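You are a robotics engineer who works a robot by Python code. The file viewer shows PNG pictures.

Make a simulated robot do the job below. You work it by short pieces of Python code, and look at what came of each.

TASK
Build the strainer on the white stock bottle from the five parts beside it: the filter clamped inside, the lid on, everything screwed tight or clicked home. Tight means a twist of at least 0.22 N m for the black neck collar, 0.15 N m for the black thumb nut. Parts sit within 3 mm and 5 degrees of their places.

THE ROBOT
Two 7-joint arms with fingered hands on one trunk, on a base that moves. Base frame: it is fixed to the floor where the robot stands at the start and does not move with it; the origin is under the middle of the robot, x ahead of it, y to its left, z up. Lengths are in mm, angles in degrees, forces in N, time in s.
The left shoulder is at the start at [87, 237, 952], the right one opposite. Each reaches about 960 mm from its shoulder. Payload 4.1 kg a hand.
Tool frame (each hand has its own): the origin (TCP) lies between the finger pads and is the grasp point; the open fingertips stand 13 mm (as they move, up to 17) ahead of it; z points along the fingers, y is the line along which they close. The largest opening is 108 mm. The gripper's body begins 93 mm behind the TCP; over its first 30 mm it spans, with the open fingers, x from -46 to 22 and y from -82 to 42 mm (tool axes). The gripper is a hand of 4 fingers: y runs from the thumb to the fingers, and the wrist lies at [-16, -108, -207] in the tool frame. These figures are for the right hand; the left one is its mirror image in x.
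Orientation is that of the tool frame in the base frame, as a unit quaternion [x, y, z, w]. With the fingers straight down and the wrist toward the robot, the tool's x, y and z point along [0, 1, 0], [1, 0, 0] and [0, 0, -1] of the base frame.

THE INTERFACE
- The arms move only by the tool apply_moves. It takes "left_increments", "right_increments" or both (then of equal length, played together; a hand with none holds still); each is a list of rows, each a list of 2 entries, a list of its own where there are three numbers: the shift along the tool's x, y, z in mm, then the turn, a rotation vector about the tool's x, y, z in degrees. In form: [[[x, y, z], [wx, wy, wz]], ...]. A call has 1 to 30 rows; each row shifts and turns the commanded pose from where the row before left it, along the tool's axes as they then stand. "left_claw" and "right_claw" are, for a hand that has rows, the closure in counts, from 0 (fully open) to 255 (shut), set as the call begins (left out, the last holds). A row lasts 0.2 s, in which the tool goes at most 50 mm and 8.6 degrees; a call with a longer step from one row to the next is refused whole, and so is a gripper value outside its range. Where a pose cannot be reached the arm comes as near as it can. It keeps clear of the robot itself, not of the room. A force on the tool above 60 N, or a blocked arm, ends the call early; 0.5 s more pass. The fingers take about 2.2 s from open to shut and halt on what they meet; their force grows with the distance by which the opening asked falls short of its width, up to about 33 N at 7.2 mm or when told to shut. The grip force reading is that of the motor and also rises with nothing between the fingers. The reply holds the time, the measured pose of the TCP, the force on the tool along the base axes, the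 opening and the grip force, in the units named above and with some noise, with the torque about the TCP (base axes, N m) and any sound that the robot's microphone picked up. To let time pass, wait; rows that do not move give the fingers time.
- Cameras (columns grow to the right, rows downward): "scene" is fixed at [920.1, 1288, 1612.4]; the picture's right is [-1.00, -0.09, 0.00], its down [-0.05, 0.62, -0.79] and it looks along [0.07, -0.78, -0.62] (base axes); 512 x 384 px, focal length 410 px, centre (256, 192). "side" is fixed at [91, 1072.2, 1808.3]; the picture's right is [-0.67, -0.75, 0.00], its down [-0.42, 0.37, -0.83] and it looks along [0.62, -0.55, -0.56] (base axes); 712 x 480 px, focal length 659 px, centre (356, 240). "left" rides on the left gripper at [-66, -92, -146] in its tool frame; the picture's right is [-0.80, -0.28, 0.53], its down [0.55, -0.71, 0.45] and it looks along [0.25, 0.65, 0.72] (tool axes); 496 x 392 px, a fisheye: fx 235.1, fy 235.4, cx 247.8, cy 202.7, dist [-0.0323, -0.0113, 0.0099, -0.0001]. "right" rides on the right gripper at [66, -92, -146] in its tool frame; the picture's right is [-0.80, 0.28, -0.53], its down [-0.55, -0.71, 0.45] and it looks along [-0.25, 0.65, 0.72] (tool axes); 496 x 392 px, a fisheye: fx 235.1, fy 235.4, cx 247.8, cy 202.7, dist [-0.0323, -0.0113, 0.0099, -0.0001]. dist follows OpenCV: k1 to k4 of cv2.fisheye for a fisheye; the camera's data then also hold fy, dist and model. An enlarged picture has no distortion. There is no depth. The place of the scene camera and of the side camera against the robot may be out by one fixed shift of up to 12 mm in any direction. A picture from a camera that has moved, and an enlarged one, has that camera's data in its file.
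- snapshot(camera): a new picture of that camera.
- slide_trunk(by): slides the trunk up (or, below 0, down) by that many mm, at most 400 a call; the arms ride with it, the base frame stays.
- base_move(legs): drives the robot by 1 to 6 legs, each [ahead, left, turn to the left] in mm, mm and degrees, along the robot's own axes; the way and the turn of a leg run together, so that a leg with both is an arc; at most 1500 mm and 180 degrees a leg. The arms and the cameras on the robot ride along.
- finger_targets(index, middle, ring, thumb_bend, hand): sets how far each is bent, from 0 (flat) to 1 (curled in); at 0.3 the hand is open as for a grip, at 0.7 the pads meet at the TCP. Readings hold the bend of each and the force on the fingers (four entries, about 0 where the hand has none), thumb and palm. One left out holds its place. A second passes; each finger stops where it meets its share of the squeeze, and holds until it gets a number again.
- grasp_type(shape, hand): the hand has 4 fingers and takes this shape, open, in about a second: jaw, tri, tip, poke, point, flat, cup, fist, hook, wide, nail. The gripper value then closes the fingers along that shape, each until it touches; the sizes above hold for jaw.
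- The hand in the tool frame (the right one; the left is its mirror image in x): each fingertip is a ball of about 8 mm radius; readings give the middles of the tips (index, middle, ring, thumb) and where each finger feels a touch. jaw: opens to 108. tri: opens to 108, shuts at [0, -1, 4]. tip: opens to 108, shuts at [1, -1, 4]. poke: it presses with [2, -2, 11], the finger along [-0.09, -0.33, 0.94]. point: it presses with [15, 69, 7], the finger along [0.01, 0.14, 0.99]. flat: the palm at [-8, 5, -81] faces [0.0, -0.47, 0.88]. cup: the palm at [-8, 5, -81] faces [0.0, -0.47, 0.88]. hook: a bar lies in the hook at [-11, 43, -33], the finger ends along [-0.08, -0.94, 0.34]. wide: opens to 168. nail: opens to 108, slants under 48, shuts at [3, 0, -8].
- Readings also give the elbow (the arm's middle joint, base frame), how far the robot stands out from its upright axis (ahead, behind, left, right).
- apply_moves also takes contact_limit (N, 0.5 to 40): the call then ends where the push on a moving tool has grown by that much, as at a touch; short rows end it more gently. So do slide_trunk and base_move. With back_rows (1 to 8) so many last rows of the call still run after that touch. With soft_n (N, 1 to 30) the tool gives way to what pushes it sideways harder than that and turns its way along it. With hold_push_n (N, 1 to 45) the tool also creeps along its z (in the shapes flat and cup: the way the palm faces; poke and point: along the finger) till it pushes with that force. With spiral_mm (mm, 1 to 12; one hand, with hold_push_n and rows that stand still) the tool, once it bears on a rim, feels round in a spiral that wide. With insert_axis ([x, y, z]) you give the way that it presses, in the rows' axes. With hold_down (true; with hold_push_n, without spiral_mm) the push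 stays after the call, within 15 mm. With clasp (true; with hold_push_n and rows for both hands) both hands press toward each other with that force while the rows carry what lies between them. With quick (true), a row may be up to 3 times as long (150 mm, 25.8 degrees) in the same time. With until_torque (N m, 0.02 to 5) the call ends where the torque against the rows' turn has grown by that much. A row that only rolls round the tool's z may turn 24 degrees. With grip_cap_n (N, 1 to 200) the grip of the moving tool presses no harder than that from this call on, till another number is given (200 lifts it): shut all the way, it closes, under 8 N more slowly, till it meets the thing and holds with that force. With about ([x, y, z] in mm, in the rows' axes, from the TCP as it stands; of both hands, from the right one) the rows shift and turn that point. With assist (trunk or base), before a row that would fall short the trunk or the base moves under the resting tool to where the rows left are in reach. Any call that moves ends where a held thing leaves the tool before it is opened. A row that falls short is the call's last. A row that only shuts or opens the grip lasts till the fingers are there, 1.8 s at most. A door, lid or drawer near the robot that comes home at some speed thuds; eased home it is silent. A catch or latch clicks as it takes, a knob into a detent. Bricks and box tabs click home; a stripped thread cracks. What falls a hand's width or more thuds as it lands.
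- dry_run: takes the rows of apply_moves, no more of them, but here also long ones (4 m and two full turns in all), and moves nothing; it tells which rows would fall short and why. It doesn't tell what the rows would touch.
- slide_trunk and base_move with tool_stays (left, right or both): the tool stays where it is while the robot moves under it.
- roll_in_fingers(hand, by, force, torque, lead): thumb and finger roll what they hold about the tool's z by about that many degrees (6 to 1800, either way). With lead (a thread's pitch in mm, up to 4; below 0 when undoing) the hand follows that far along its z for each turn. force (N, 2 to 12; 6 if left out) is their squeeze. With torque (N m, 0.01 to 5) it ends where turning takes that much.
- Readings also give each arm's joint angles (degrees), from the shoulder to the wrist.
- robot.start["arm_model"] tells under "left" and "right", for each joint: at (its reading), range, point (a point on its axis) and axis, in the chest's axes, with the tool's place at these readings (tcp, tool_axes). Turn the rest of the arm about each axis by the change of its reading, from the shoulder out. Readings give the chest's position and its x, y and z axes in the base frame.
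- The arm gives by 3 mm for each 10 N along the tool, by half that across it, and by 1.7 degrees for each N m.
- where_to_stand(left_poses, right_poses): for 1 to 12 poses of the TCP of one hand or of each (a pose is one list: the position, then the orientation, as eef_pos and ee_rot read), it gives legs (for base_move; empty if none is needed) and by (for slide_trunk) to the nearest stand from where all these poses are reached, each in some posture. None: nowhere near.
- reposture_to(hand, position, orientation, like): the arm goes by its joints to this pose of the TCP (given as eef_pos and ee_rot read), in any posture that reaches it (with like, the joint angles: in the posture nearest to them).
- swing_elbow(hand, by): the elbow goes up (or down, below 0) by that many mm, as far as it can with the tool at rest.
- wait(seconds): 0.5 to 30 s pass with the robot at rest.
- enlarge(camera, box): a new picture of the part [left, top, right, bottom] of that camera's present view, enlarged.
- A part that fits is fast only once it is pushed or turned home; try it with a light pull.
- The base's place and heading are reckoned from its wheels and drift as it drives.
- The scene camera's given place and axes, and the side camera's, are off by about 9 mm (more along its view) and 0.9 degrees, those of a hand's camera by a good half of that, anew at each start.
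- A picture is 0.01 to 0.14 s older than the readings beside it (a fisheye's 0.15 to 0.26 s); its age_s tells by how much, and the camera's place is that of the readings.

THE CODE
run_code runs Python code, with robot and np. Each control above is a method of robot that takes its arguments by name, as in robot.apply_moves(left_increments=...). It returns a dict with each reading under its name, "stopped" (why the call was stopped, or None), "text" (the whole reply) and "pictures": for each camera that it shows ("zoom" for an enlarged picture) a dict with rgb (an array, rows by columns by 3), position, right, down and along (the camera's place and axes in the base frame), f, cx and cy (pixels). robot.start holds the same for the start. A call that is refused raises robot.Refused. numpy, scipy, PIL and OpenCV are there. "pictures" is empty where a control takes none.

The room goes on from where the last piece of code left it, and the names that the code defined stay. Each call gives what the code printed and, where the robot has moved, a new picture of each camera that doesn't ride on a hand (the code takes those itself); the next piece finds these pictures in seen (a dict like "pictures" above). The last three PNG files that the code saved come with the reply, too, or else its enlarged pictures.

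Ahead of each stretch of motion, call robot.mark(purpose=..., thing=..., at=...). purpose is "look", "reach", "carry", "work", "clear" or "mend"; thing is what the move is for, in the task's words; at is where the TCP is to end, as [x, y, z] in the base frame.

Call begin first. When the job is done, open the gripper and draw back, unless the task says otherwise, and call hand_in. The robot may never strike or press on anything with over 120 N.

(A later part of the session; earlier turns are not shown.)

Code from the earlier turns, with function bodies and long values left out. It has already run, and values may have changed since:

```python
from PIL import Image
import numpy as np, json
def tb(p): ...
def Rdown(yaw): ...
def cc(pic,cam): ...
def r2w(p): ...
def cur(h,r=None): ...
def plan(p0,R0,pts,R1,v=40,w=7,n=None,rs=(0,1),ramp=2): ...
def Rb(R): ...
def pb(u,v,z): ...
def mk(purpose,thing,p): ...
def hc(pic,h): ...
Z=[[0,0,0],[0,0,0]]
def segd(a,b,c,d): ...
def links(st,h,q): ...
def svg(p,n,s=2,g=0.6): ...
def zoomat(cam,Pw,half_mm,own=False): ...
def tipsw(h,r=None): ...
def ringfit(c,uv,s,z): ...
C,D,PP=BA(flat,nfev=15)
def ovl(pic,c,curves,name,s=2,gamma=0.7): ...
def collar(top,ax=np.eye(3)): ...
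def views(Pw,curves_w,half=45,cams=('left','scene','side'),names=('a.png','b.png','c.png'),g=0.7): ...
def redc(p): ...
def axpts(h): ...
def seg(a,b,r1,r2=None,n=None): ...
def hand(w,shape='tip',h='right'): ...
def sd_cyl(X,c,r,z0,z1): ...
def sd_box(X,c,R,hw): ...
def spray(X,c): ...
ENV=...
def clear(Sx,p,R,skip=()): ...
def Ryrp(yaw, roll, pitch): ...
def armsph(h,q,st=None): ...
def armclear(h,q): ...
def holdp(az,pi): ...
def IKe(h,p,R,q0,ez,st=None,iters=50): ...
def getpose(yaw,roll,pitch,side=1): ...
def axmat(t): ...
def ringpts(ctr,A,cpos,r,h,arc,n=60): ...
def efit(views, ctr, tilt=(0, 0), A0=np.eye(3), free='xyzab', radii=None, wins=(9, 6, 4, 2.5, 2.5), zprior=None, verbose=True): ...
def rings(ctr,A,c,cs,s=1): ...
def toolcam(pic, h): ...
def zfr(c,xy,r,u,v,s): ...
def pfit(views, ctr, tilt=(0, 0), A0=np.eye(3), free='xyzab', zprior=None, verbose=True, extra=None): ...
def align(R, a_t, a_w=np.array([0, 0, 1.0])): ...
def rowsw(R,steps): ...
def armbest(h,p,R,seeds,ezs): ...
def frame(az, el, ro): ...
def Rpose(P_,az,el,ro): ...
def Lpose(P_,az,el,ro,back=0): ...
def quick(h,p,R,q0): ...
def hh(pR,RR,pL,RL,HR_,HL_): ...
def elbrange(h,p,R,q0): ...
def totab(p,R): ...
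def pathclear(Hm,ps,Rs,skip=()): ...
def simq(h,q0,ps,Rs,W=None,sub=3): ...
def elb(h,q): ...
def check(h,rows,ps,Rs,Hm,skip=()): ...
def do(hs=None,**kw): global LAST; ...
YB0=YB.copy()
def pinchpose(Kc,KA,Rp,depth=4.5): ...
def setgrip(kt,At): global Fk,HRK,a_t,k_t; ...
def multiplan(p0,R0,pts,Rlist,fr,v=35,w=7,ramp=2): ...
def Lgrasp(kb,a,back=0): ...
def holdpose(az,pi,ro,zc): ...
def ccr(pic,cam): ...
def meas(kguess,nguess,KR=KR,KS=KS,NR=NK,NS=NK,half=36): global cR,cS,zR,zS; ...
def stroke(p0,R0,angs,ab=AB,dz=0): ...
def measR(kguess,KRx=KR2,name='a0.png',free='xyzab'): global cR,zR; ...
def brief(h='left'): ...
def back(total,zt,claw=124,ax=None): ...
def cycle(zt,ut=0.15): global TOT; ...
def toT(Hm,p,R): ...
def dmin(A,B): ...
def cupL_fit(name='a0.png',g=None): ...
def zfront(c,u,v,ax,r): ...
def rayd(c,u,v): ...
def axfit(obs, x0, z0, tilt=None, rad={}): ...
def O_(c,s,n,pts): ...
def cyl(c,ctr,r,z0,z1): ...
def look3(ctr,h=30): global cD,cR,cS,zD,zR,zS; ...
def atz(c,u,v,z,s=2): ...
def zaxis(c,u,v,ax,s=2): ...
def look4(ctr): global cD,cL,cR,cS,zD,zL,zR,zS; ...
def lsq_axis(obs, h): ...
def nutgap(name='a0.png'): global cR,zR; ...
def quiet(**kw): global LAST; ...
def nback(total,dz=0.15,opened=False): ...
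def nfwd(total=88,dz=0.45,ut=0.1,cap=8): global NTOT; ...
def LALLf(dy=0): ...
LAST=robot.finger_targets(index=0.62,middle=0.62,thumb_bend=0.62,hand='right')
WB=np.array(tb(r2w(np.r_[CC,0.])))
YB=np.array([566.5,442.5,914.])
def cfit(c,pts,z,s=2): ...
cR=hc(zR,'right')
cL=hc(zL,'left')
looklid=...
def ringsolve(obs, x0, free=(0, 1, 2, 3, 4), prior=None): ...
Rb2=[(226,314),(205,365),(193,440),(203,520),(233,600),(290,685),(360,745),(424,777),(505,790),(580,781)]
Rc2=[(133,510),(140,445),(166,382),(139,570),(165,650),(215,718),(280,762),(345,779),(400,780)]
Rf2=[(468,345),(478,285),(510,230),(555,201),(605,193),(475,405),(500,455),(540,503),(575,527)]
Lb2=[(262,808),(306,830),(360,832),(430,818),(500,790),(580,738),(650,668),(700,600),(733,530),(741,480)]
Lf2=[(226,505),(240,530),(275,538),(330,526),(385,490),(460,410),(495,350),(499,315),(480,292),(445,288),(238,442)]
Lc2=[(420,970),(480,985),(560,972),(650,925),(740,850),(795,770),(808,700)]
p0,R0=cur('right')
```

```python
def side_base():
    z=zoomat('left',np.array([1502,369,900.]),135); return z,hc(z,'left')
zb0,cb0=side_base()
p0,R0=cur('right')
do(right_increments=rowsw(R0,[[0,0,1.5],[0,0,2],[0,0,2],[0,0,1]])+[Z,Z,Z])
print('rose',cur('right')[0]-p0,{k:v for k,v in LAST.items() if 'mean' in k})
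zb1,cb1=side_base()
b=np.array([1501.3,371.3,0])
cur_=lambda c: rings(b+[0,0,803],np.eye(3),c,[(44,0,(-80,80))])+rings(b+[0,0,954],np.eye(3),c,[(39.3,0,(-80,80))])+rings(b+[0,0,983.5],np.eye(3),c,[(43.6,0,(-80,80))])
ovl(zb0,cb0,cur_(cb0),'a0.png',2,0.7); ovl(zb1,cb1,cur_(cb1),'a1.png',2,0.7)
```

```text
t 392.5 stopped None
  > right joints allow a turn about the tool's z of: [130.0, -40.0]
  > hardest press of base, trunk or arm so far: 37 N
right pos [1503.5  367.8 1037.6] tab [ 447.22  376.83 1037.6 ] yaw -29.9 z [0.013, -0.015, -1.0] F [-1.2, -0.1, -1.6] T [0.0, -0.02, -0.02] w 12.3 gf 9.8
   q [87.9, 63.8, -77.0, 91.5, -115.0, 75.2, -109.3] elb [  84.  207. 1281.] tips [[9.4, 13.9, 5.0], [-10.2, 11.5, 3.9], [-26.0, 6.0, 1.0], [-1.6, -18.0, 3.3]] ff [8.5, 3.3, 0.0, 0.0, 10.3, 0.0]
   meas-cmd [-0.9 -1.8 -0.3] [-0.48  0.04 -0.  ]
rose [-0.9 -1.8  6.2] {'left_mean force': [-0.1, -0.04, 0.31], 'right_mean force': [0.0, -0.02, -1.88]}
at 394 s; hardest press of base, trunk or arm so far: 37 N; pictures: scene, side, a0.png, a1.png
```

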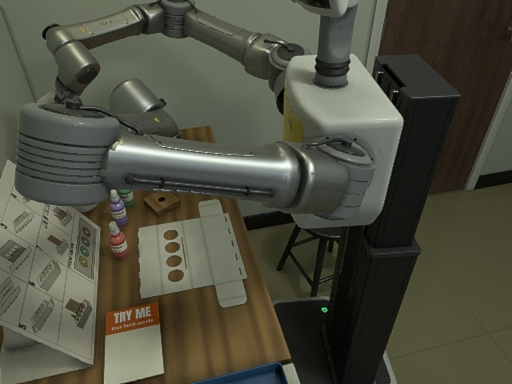

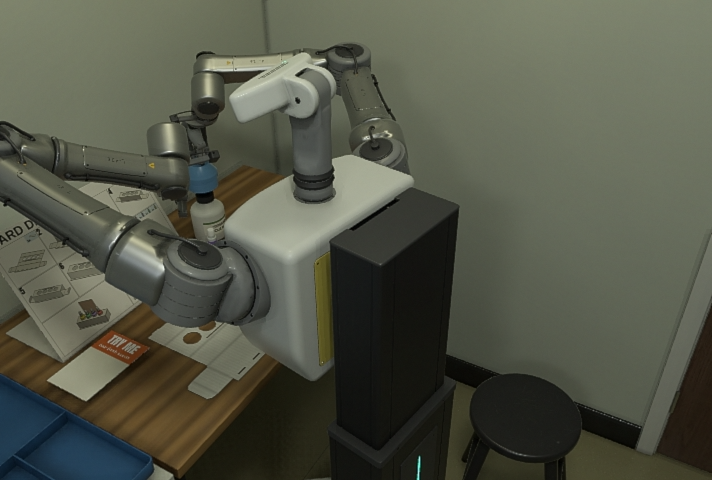

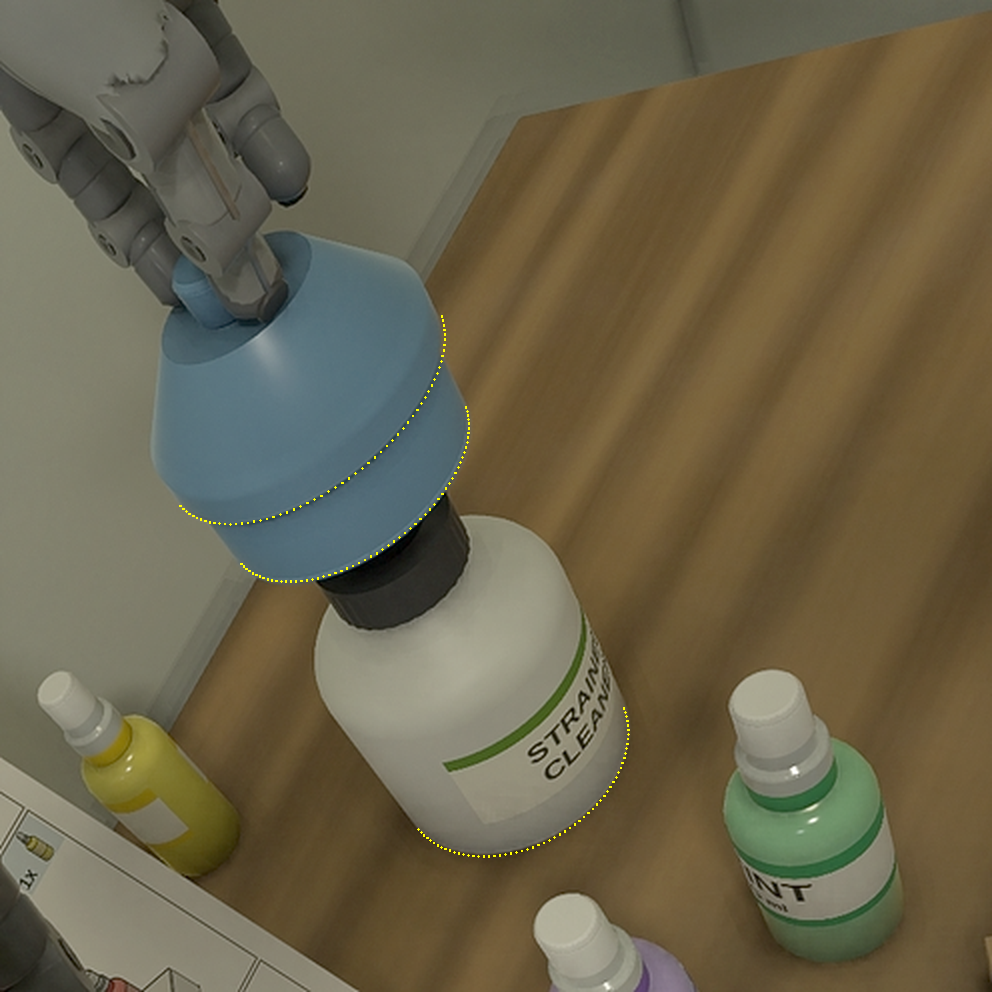

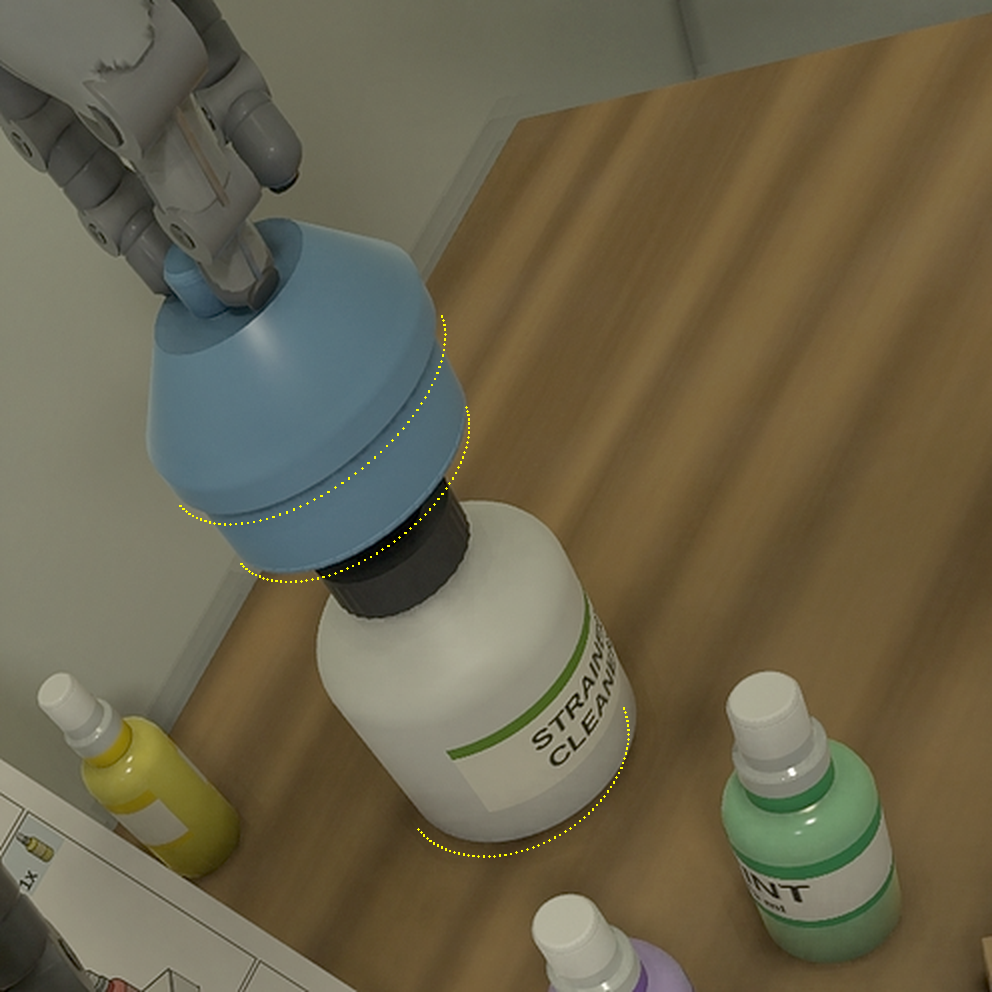

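```python
p0,R0=cur('right')
mk('carry','white stock bottle with the strainer',p0-[0,0,5])
do(right_increments=rowsw(R0,[[0,-0.4,-1.2]]*3+[[0,0,-1.1]]*6),contact_limit=3)
print('sank',p0-cur('right')[0])
zb1,cb1=side_base(); ovl(zb1,cb1,cur_(cb1),'a1.png',2,0.7)
# plan the way out
p0,R0=cur('right')
ENV['lid']=lambda X: np.minimum(sd_cyl(X,WB,44,980,1020),sd_cyl(X,WB,12,980,1033))
Rr=Rb(Rdown(-35)); rest=pb(385,215,1085)
rowsO,psO,RsO=plan(p0,R0,[p0+[0,0,30],pb(432,340,1100),rest],Rr,v=32,w=5,ramp=3,rs=(0.3,1))
H50=hand(52,'jaw','right'); check('right',rowsO,psO,RsO,H50)
print([round(clear(H50,*totab(p,R))['lid']) for p,R in zip(psO,RsO)])
```

```text
t 395.7 stopped stopped in row 7 (right hand): the force on the tool changed by as much as was asked; the commanded pose now lies on the row's line, as far along as the tool got
  > right joints allow a turn about the tool's z of: [130.0, -40.0]
  > hardest press of base, trunk or arm so far: 37 N
  > stopped in row 7 (right hand): the force on the tool changed by as much as was asked; the commanded pose now lies on the row's line, as far along as the tool got
right pos [1504.7  369.  1033. ] tab [ 448.75  377.56 1033.  ] yaw -29.9 z [0.013, -0.015, -1.0] F [1.0, -1.3, 2.0] T [0.0, -0.03, 0.02] w 12.4 gf 9.7
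   q [87.5, 63.7, -77.1, 91.3, -115.2, 74.8, -109.3] elb [  87.  212. 1282.] tips [[9.4, 13.9, 5.0], [-10.2, 11.5, 3.9], [-26.0, 6.0, 1.0], [-1.6, -18.0, 3.3]] ff [8.7, 3.6, 0.0, 0.0, 10.8, 0.0]
   meas-cmd [0. 0. 0.] [0. 0. 0.]
sank [-1.2 -1.2  4.6]
right 10 rows; hand {'lid': 1, 'cup': 16} arm ('lid', 188) margin 39 q [  85.   83.  -75.   90. -106.   70. -125.] elb [ -27.  150. 1300.] | every row is in reach
[1, 6, 16, 30, 48, 62, 79, 100, 116, 127, 132]
at 396 s; hardest press of base, trunk or arm so far: 37 N; pictures: scene, side, a1.png
```

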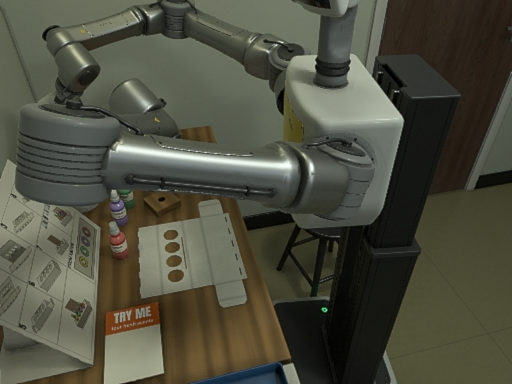

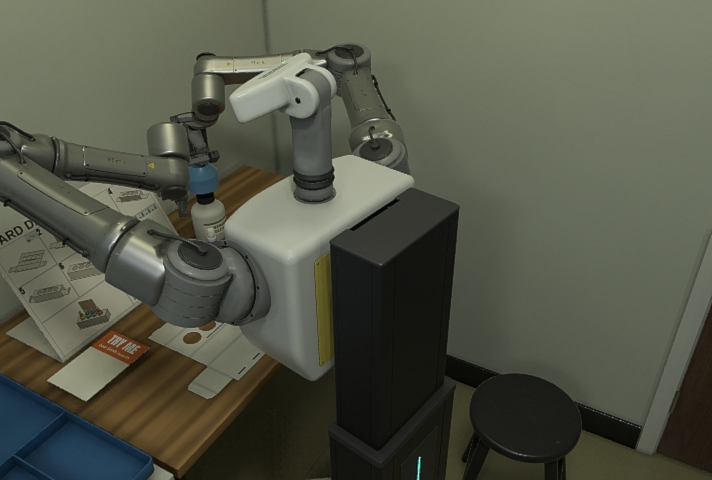

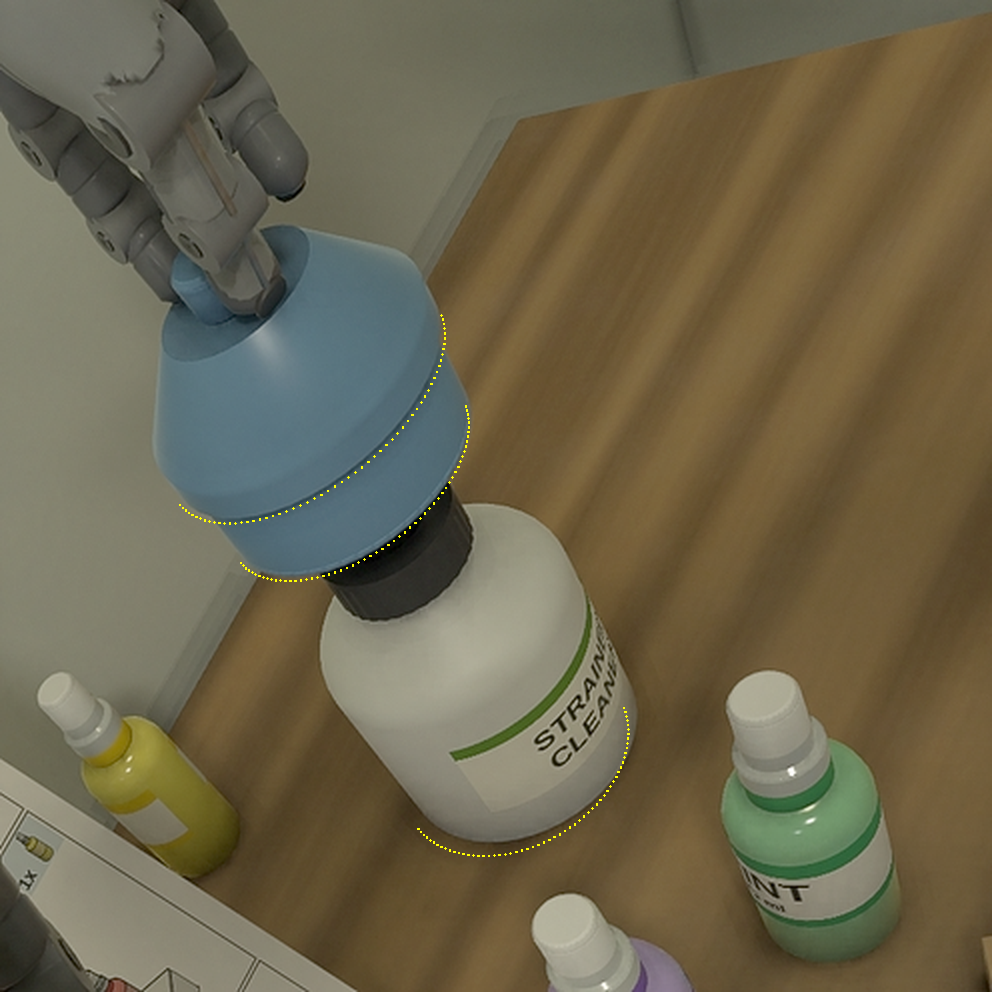

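```python
ba=ringsolve([(cb1,2,44,0,[(425,815),(470,838),(520,840),(580,815),(625,765),(637,720)])],[1503,368,803.8,0,0],free=(0,1))
b0=ringsolve([(cb0,2,44,0,[(420,828),(455,851),(500,855),(560,833),(610,785),(628,740)])],[1503,368,803,0,0],free=(0,1))
print('foot moved',np.round(ba-b0,1)[:2])
```

```text
[1501.88  365.55  803.8     0.      0.  ] rms 0.45
[1501.71  370.79  803.      0.      0.  ] rms 0.27
foot moved [ 0.2 -5.2]
at 396 s; hardest press of base, trunk or arm so far: 37 N; pictures: none, as the robot has not moved
```

```python
p0,R0=cur('right')
do(right_increments=rowsw(R0,[[0,-2,-0.3],[0,-2.2,-0.4]]))
p0,R0=cur('right')
rowsO,psO,RsO=plan(p0,R0,[p0+[0,0,30],pb(432,335,1100),rest],Rr,v=32,w=5,ramp=3,rs=(0.3,1))
if 'every row' in robot.dry_run(right_increments=rowsO)['text']:
    mk('clear','blue lid',rest)
    do(right_increments=[Z]+rowsO,right_claw=128)
zb1,cb1=side_base(); svg(zb1,'a1.png',2,0.7)
hr=robot.snapshot(camera='right')['pictures']['right']; svg(hr,'a0.png',2,0.6)
hl=robot.snapshot(camera='left')['pictures']['left']; svg(hl,'a2.png',2,0.7)
```

```text
t 396.6 stopped None
  > right joints allow a turn about the tool's z of: [140.0, -40.0]
  > hardest press of base, trunk or arm so far: 37 N
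right pos [1503.8  364.4 1032.4] tab [ 446.37  373.53 1032.4 ] yaw -29.9 z [0.013, -0.015, -1.0] F [-0.2, -0.6, 0.6] T [0.02, -0.01, 0.01] w 12.3 gf 9.9
   q [87.3, 64.4, -77.1, 91.9, -115.2, 74.6, -109.3] elb [  80.  209. 1281.] tips [[9.4, 13.9, 5.0], [-10.2, 11.5, 3.9], [-26.0, 6.0, 1.0], [-1.6, -18.0, 3.3]] ff [8.9, 3.6, 0.0, 0.0, 10.4, 0.0]
   meas-cmd [-0.9 -0.4  0.1] [0. 0. 0.]
t 400.6 stopped None
  > right joints allow a turn about the tool's z of: [130.0, -30.0]
  > hardest press of base, trunk or arm so far: 37 N
right pos [1499.8  194.2 1083.9] tab [ 385.74  214.44 1083.9 ] yaw -34.8 z [0.003, 0.002, -1.0] F [-0.1, 1.4, 0.6] T [0.0, 0.0, 0.01] w 53.2 gf 0.1
   q [84.0, 83.4, -73.9, 90.3, -106.5, 70.2, -125.0] elb [ -32.  154. 1297.] tips [[7.4, 34.2, 4.3], [-10.0, 34.3, 4.5], [-27.7, 35.3, 0.1], [-3.8, -34.8, 2.8]] ff [0.0, 0.0, 0.0, 0.1, 0.0, 0.0]
   meas-cmd [-0.02 -0.68 -1.  ] [ 0.14 -0.18  0.21]
at 401 s; hardest press of base, trunk or arm so far: 37 N; pictures: scene, side, a1.png, a0.png, a2.png
```

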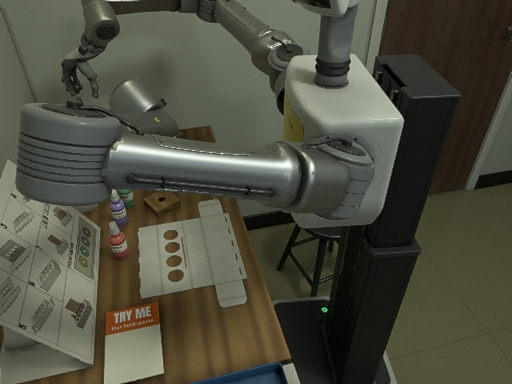

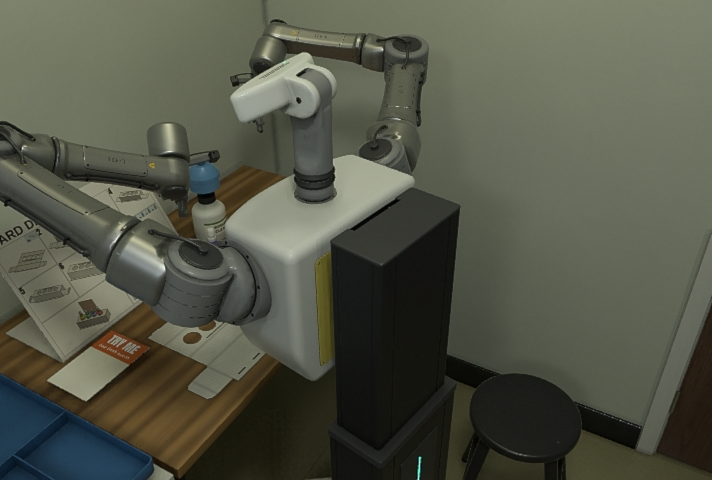

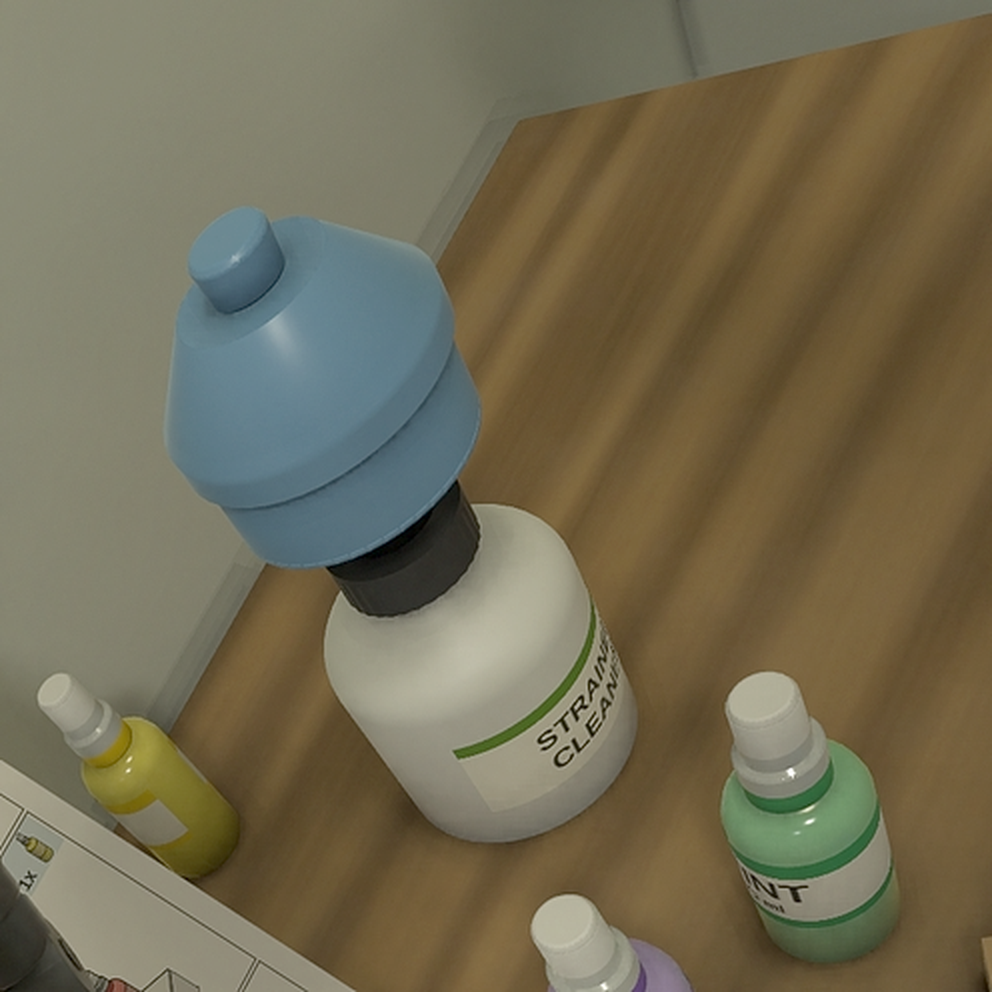

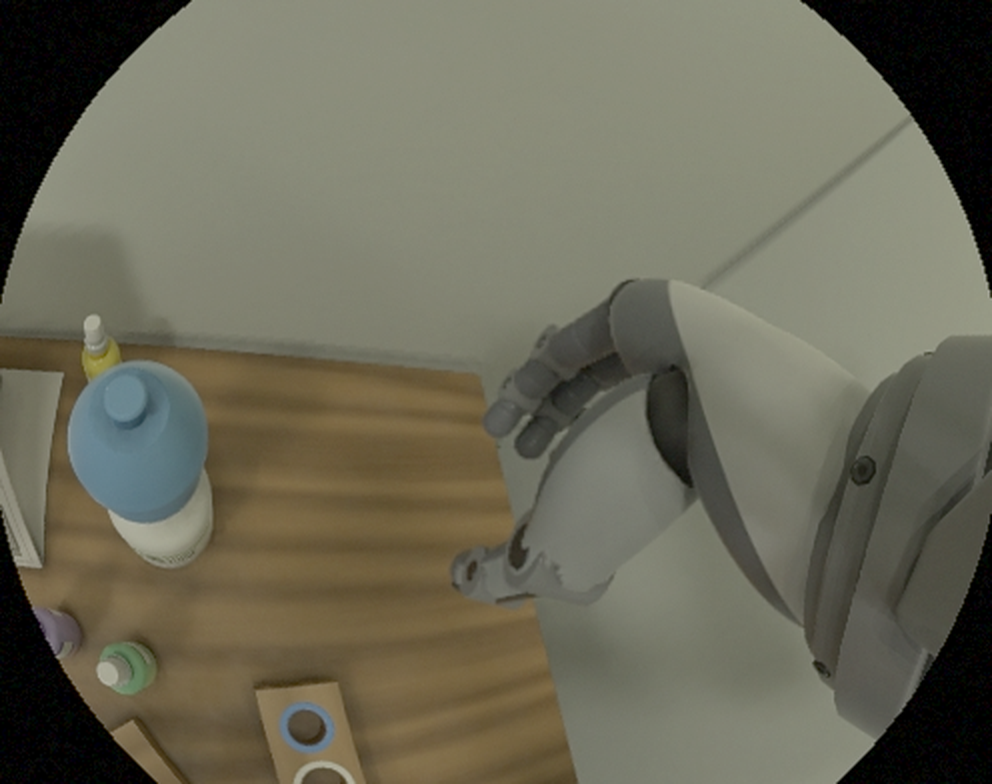

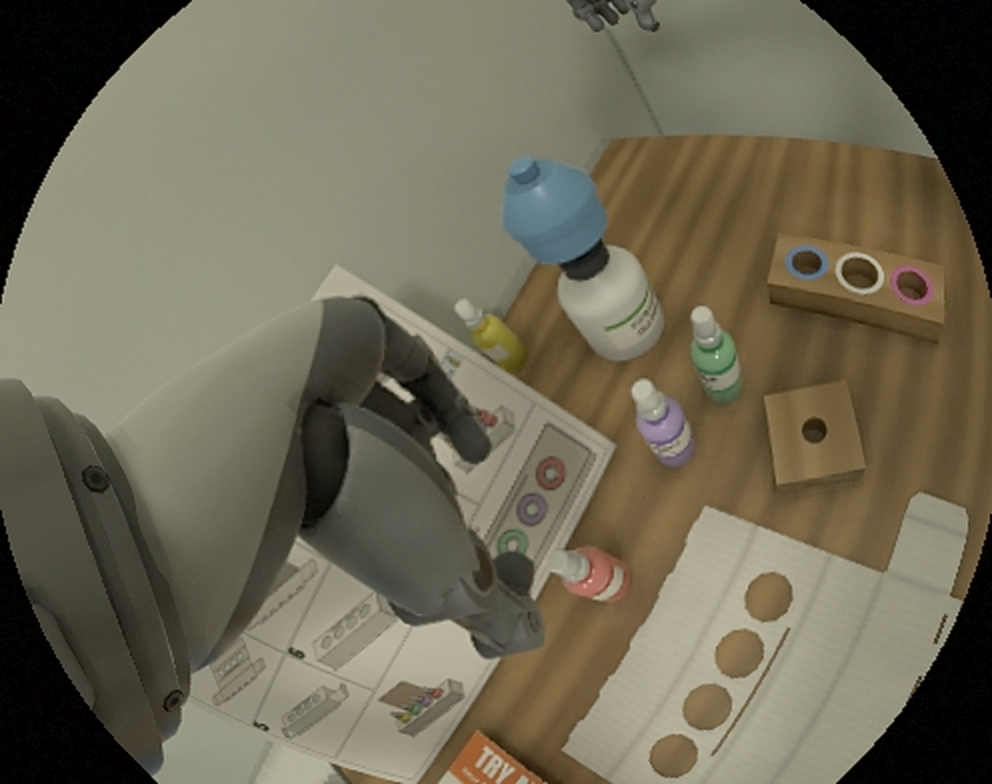

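```python
zL=zoomat('left',np.array([1502,365,985.]),70); cL=hc(zL,'left')
b=np.array([1501.9,365.5,0])
lidf=efit([(zL,cL,[(43.6,0,(-80,80)),(22.5,35.3,(-130,130))])],b+[0,0,983.5],free='xyab',wins=(12,8,6,4,2.5))
cupf=efit([(zL,cL,[(39.3,0,(-80,80))])],b+[0,0,953.9],free='xy',wins=(12,8,6,4,2.5))
ovl(zL,cL,rings(lidf[0],lidf[1],cL,[(43.6,0,(-80,80)),(22.5,35.3,(-130,130))])+rings(cupf[0],np.eye(3),cL,[(39.3,0,(-80,80))]),'a0.png',2,0.7)
print('white bottle now (table)',np.round(tb(r2w(b)),0),'yellow',YB,'first',YB0)
s0=robot.start['pictures']; now={k:robot.snapshot(camera=k)['pictures'][k] for k in('scene','side')}
A=np.hstack([np.asarray(s0['side']['rgb'])[100:480,0:360],np.asarray(now['side']['rgb'])[100:480,0:360]])
Image.fromarray(np.uint8(255*(A/255.)**0.7)).resize((1440,760),Image.LANCZOS).save('a1.png')
A=np.hstack([np.asarray(s0['scene']['rgb'])[110:384,0:310],np.asarray(now['scene']['rgb'])[110:384,0:310]])
Image.fromarray(np.uint8(255*(A/255.)**0.7)).resize((1488,658),Image.LANCZOS).save('a2.png')
```

```text
fit [1503.72  365.11  983.5    -0.7    -1.82    1.  ] med 0.19
fit [1501.    366.27  953.9     0.      0.      1.  ] med 0.22
white bottle now (table) [445. 375.   0.] yellow [566.5 442.5 914. ] first [566.49 443.89 913.95]
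at 401 s; hardest press of base, trunk or arm so far: 37 N; pictures: a0.png, a1.png, a2.png
```

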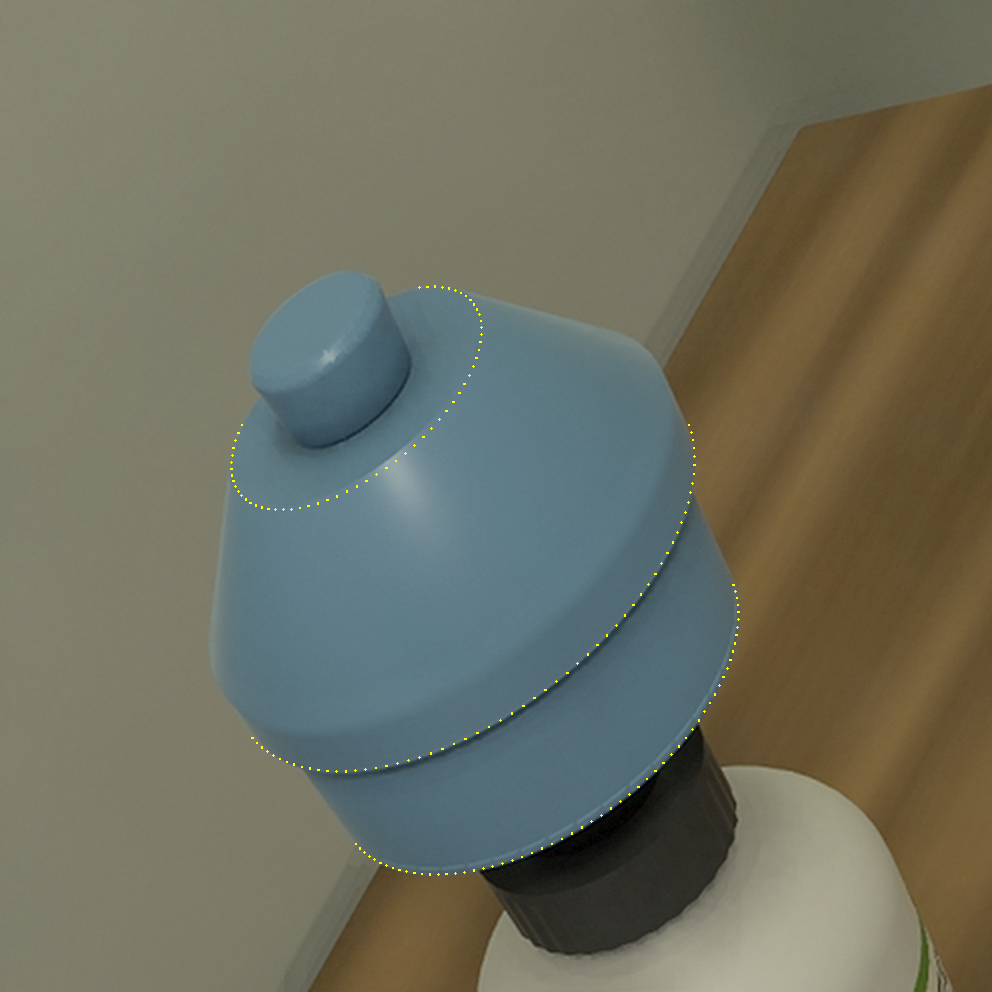

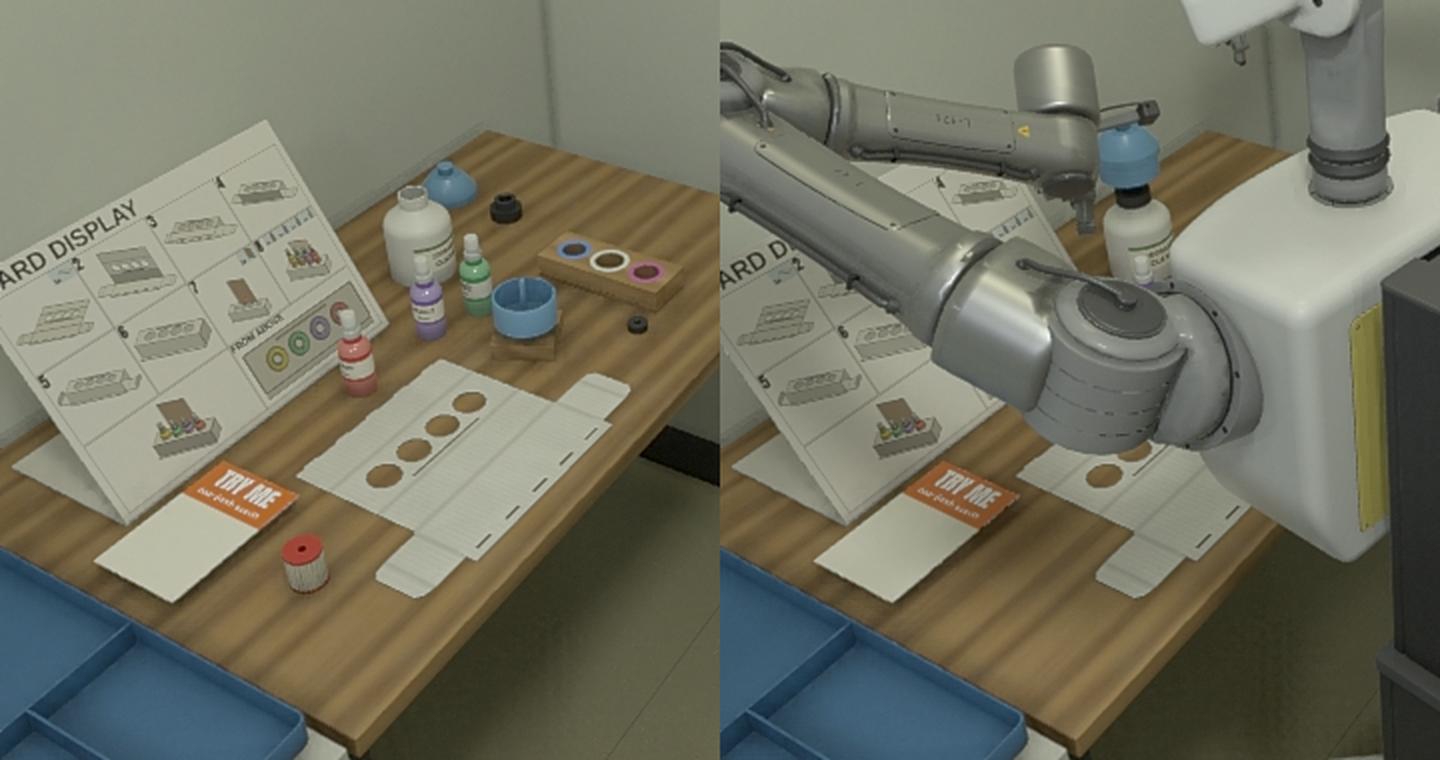

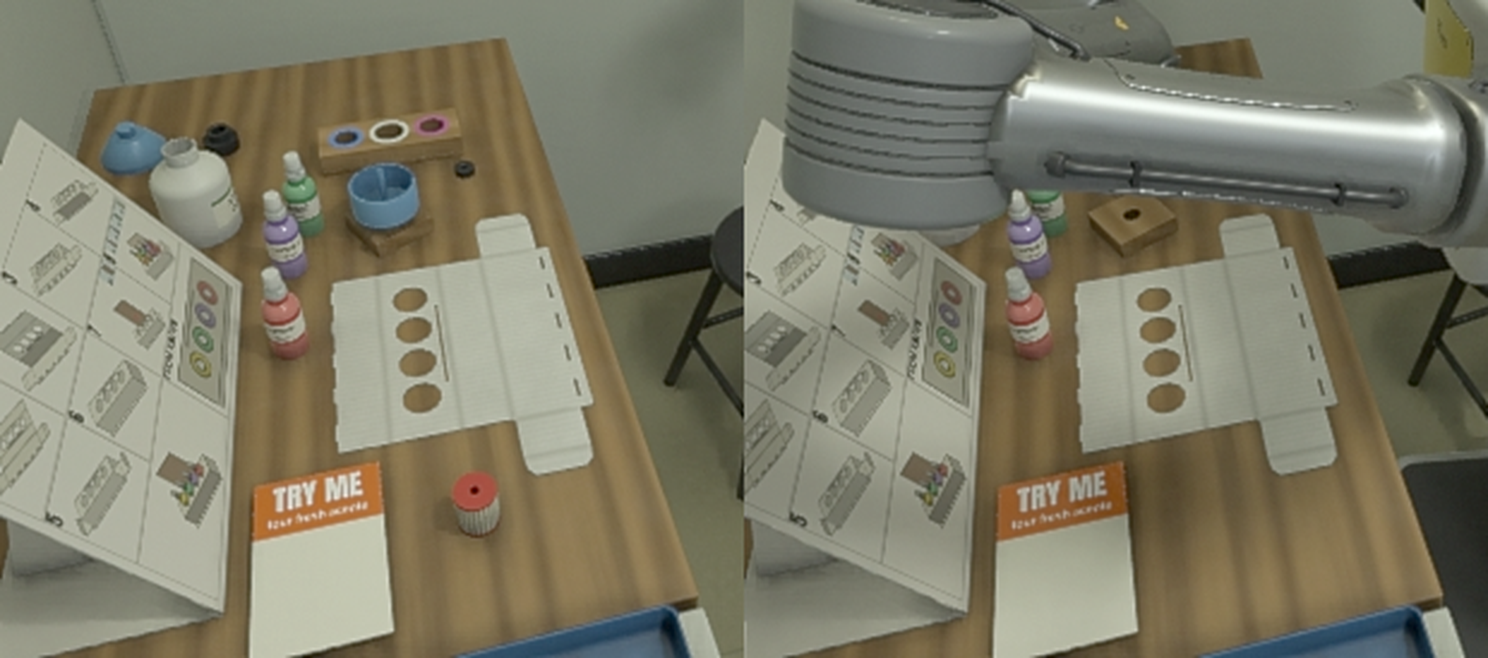

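```python
print({k:np.round(v,0) for k,v in PP.items() if 'neck' in k or 'white' in k or 'bot' in k})
p0_=s0['side']; c0=cc(p0_,'side')
a=np.asarray(p0_['rgb'])[190:250,180:240]; A=Image.fromarray(np.uint8(255*(a/255.)**0.7)).resize((720,720),Image.BICUBIC)
a=np.asarray(now['side']['rgb'])[190:250,180:240]; B=Image.fromarray(np.uint8(255*(a/255.)**0.7)).resize((720,720),Image.BICUBIC)
W=Image.new('RGB',(1440,720)); W.paste(A,(0,0)); W.paste(B,(720,0)); W.save('a0.png')
```

```text
{'neck': array([1501.,  366.,  924.]), 'rwhite': array([1305.,  191.,  836.])}
at 401 s; hardest press of base, trunk or arm so far: 37 N; pictures: a0.png
```

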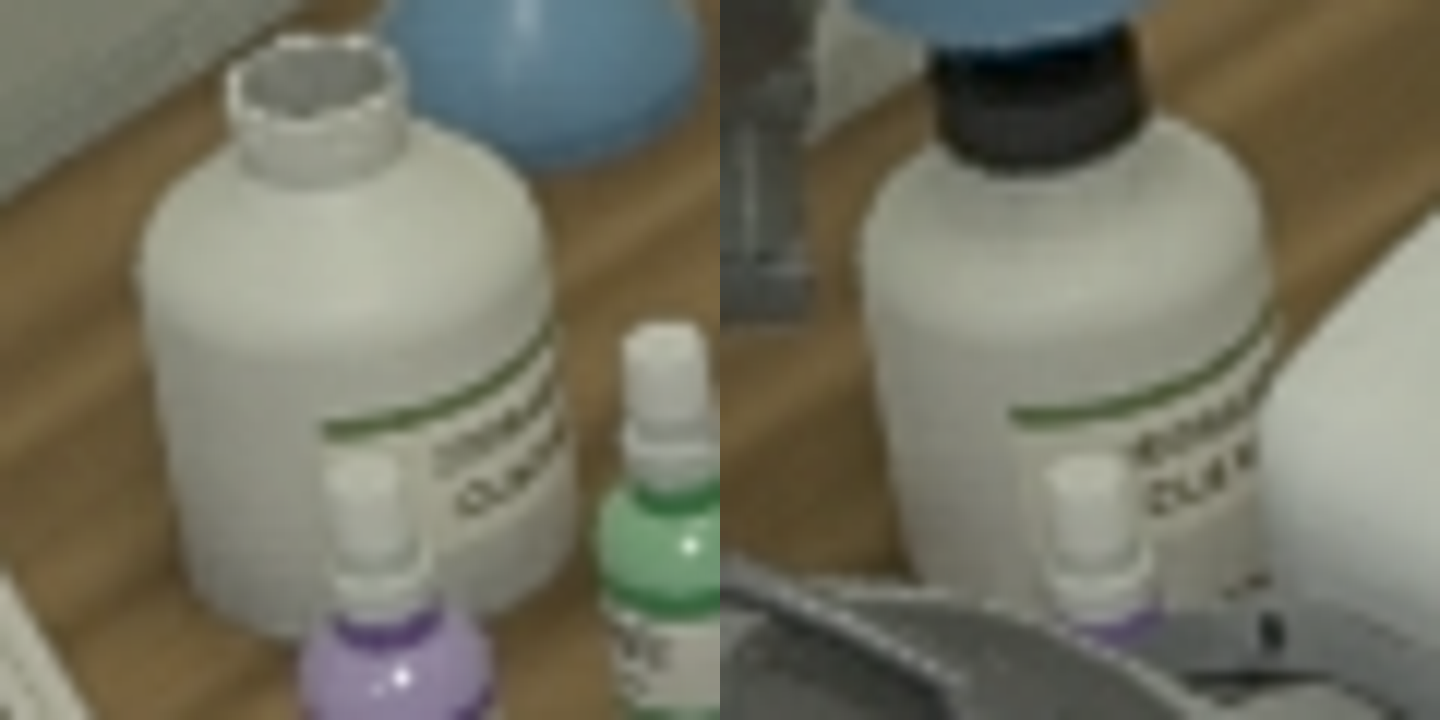

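Request:
hand_in()

```text
Handed in.
```

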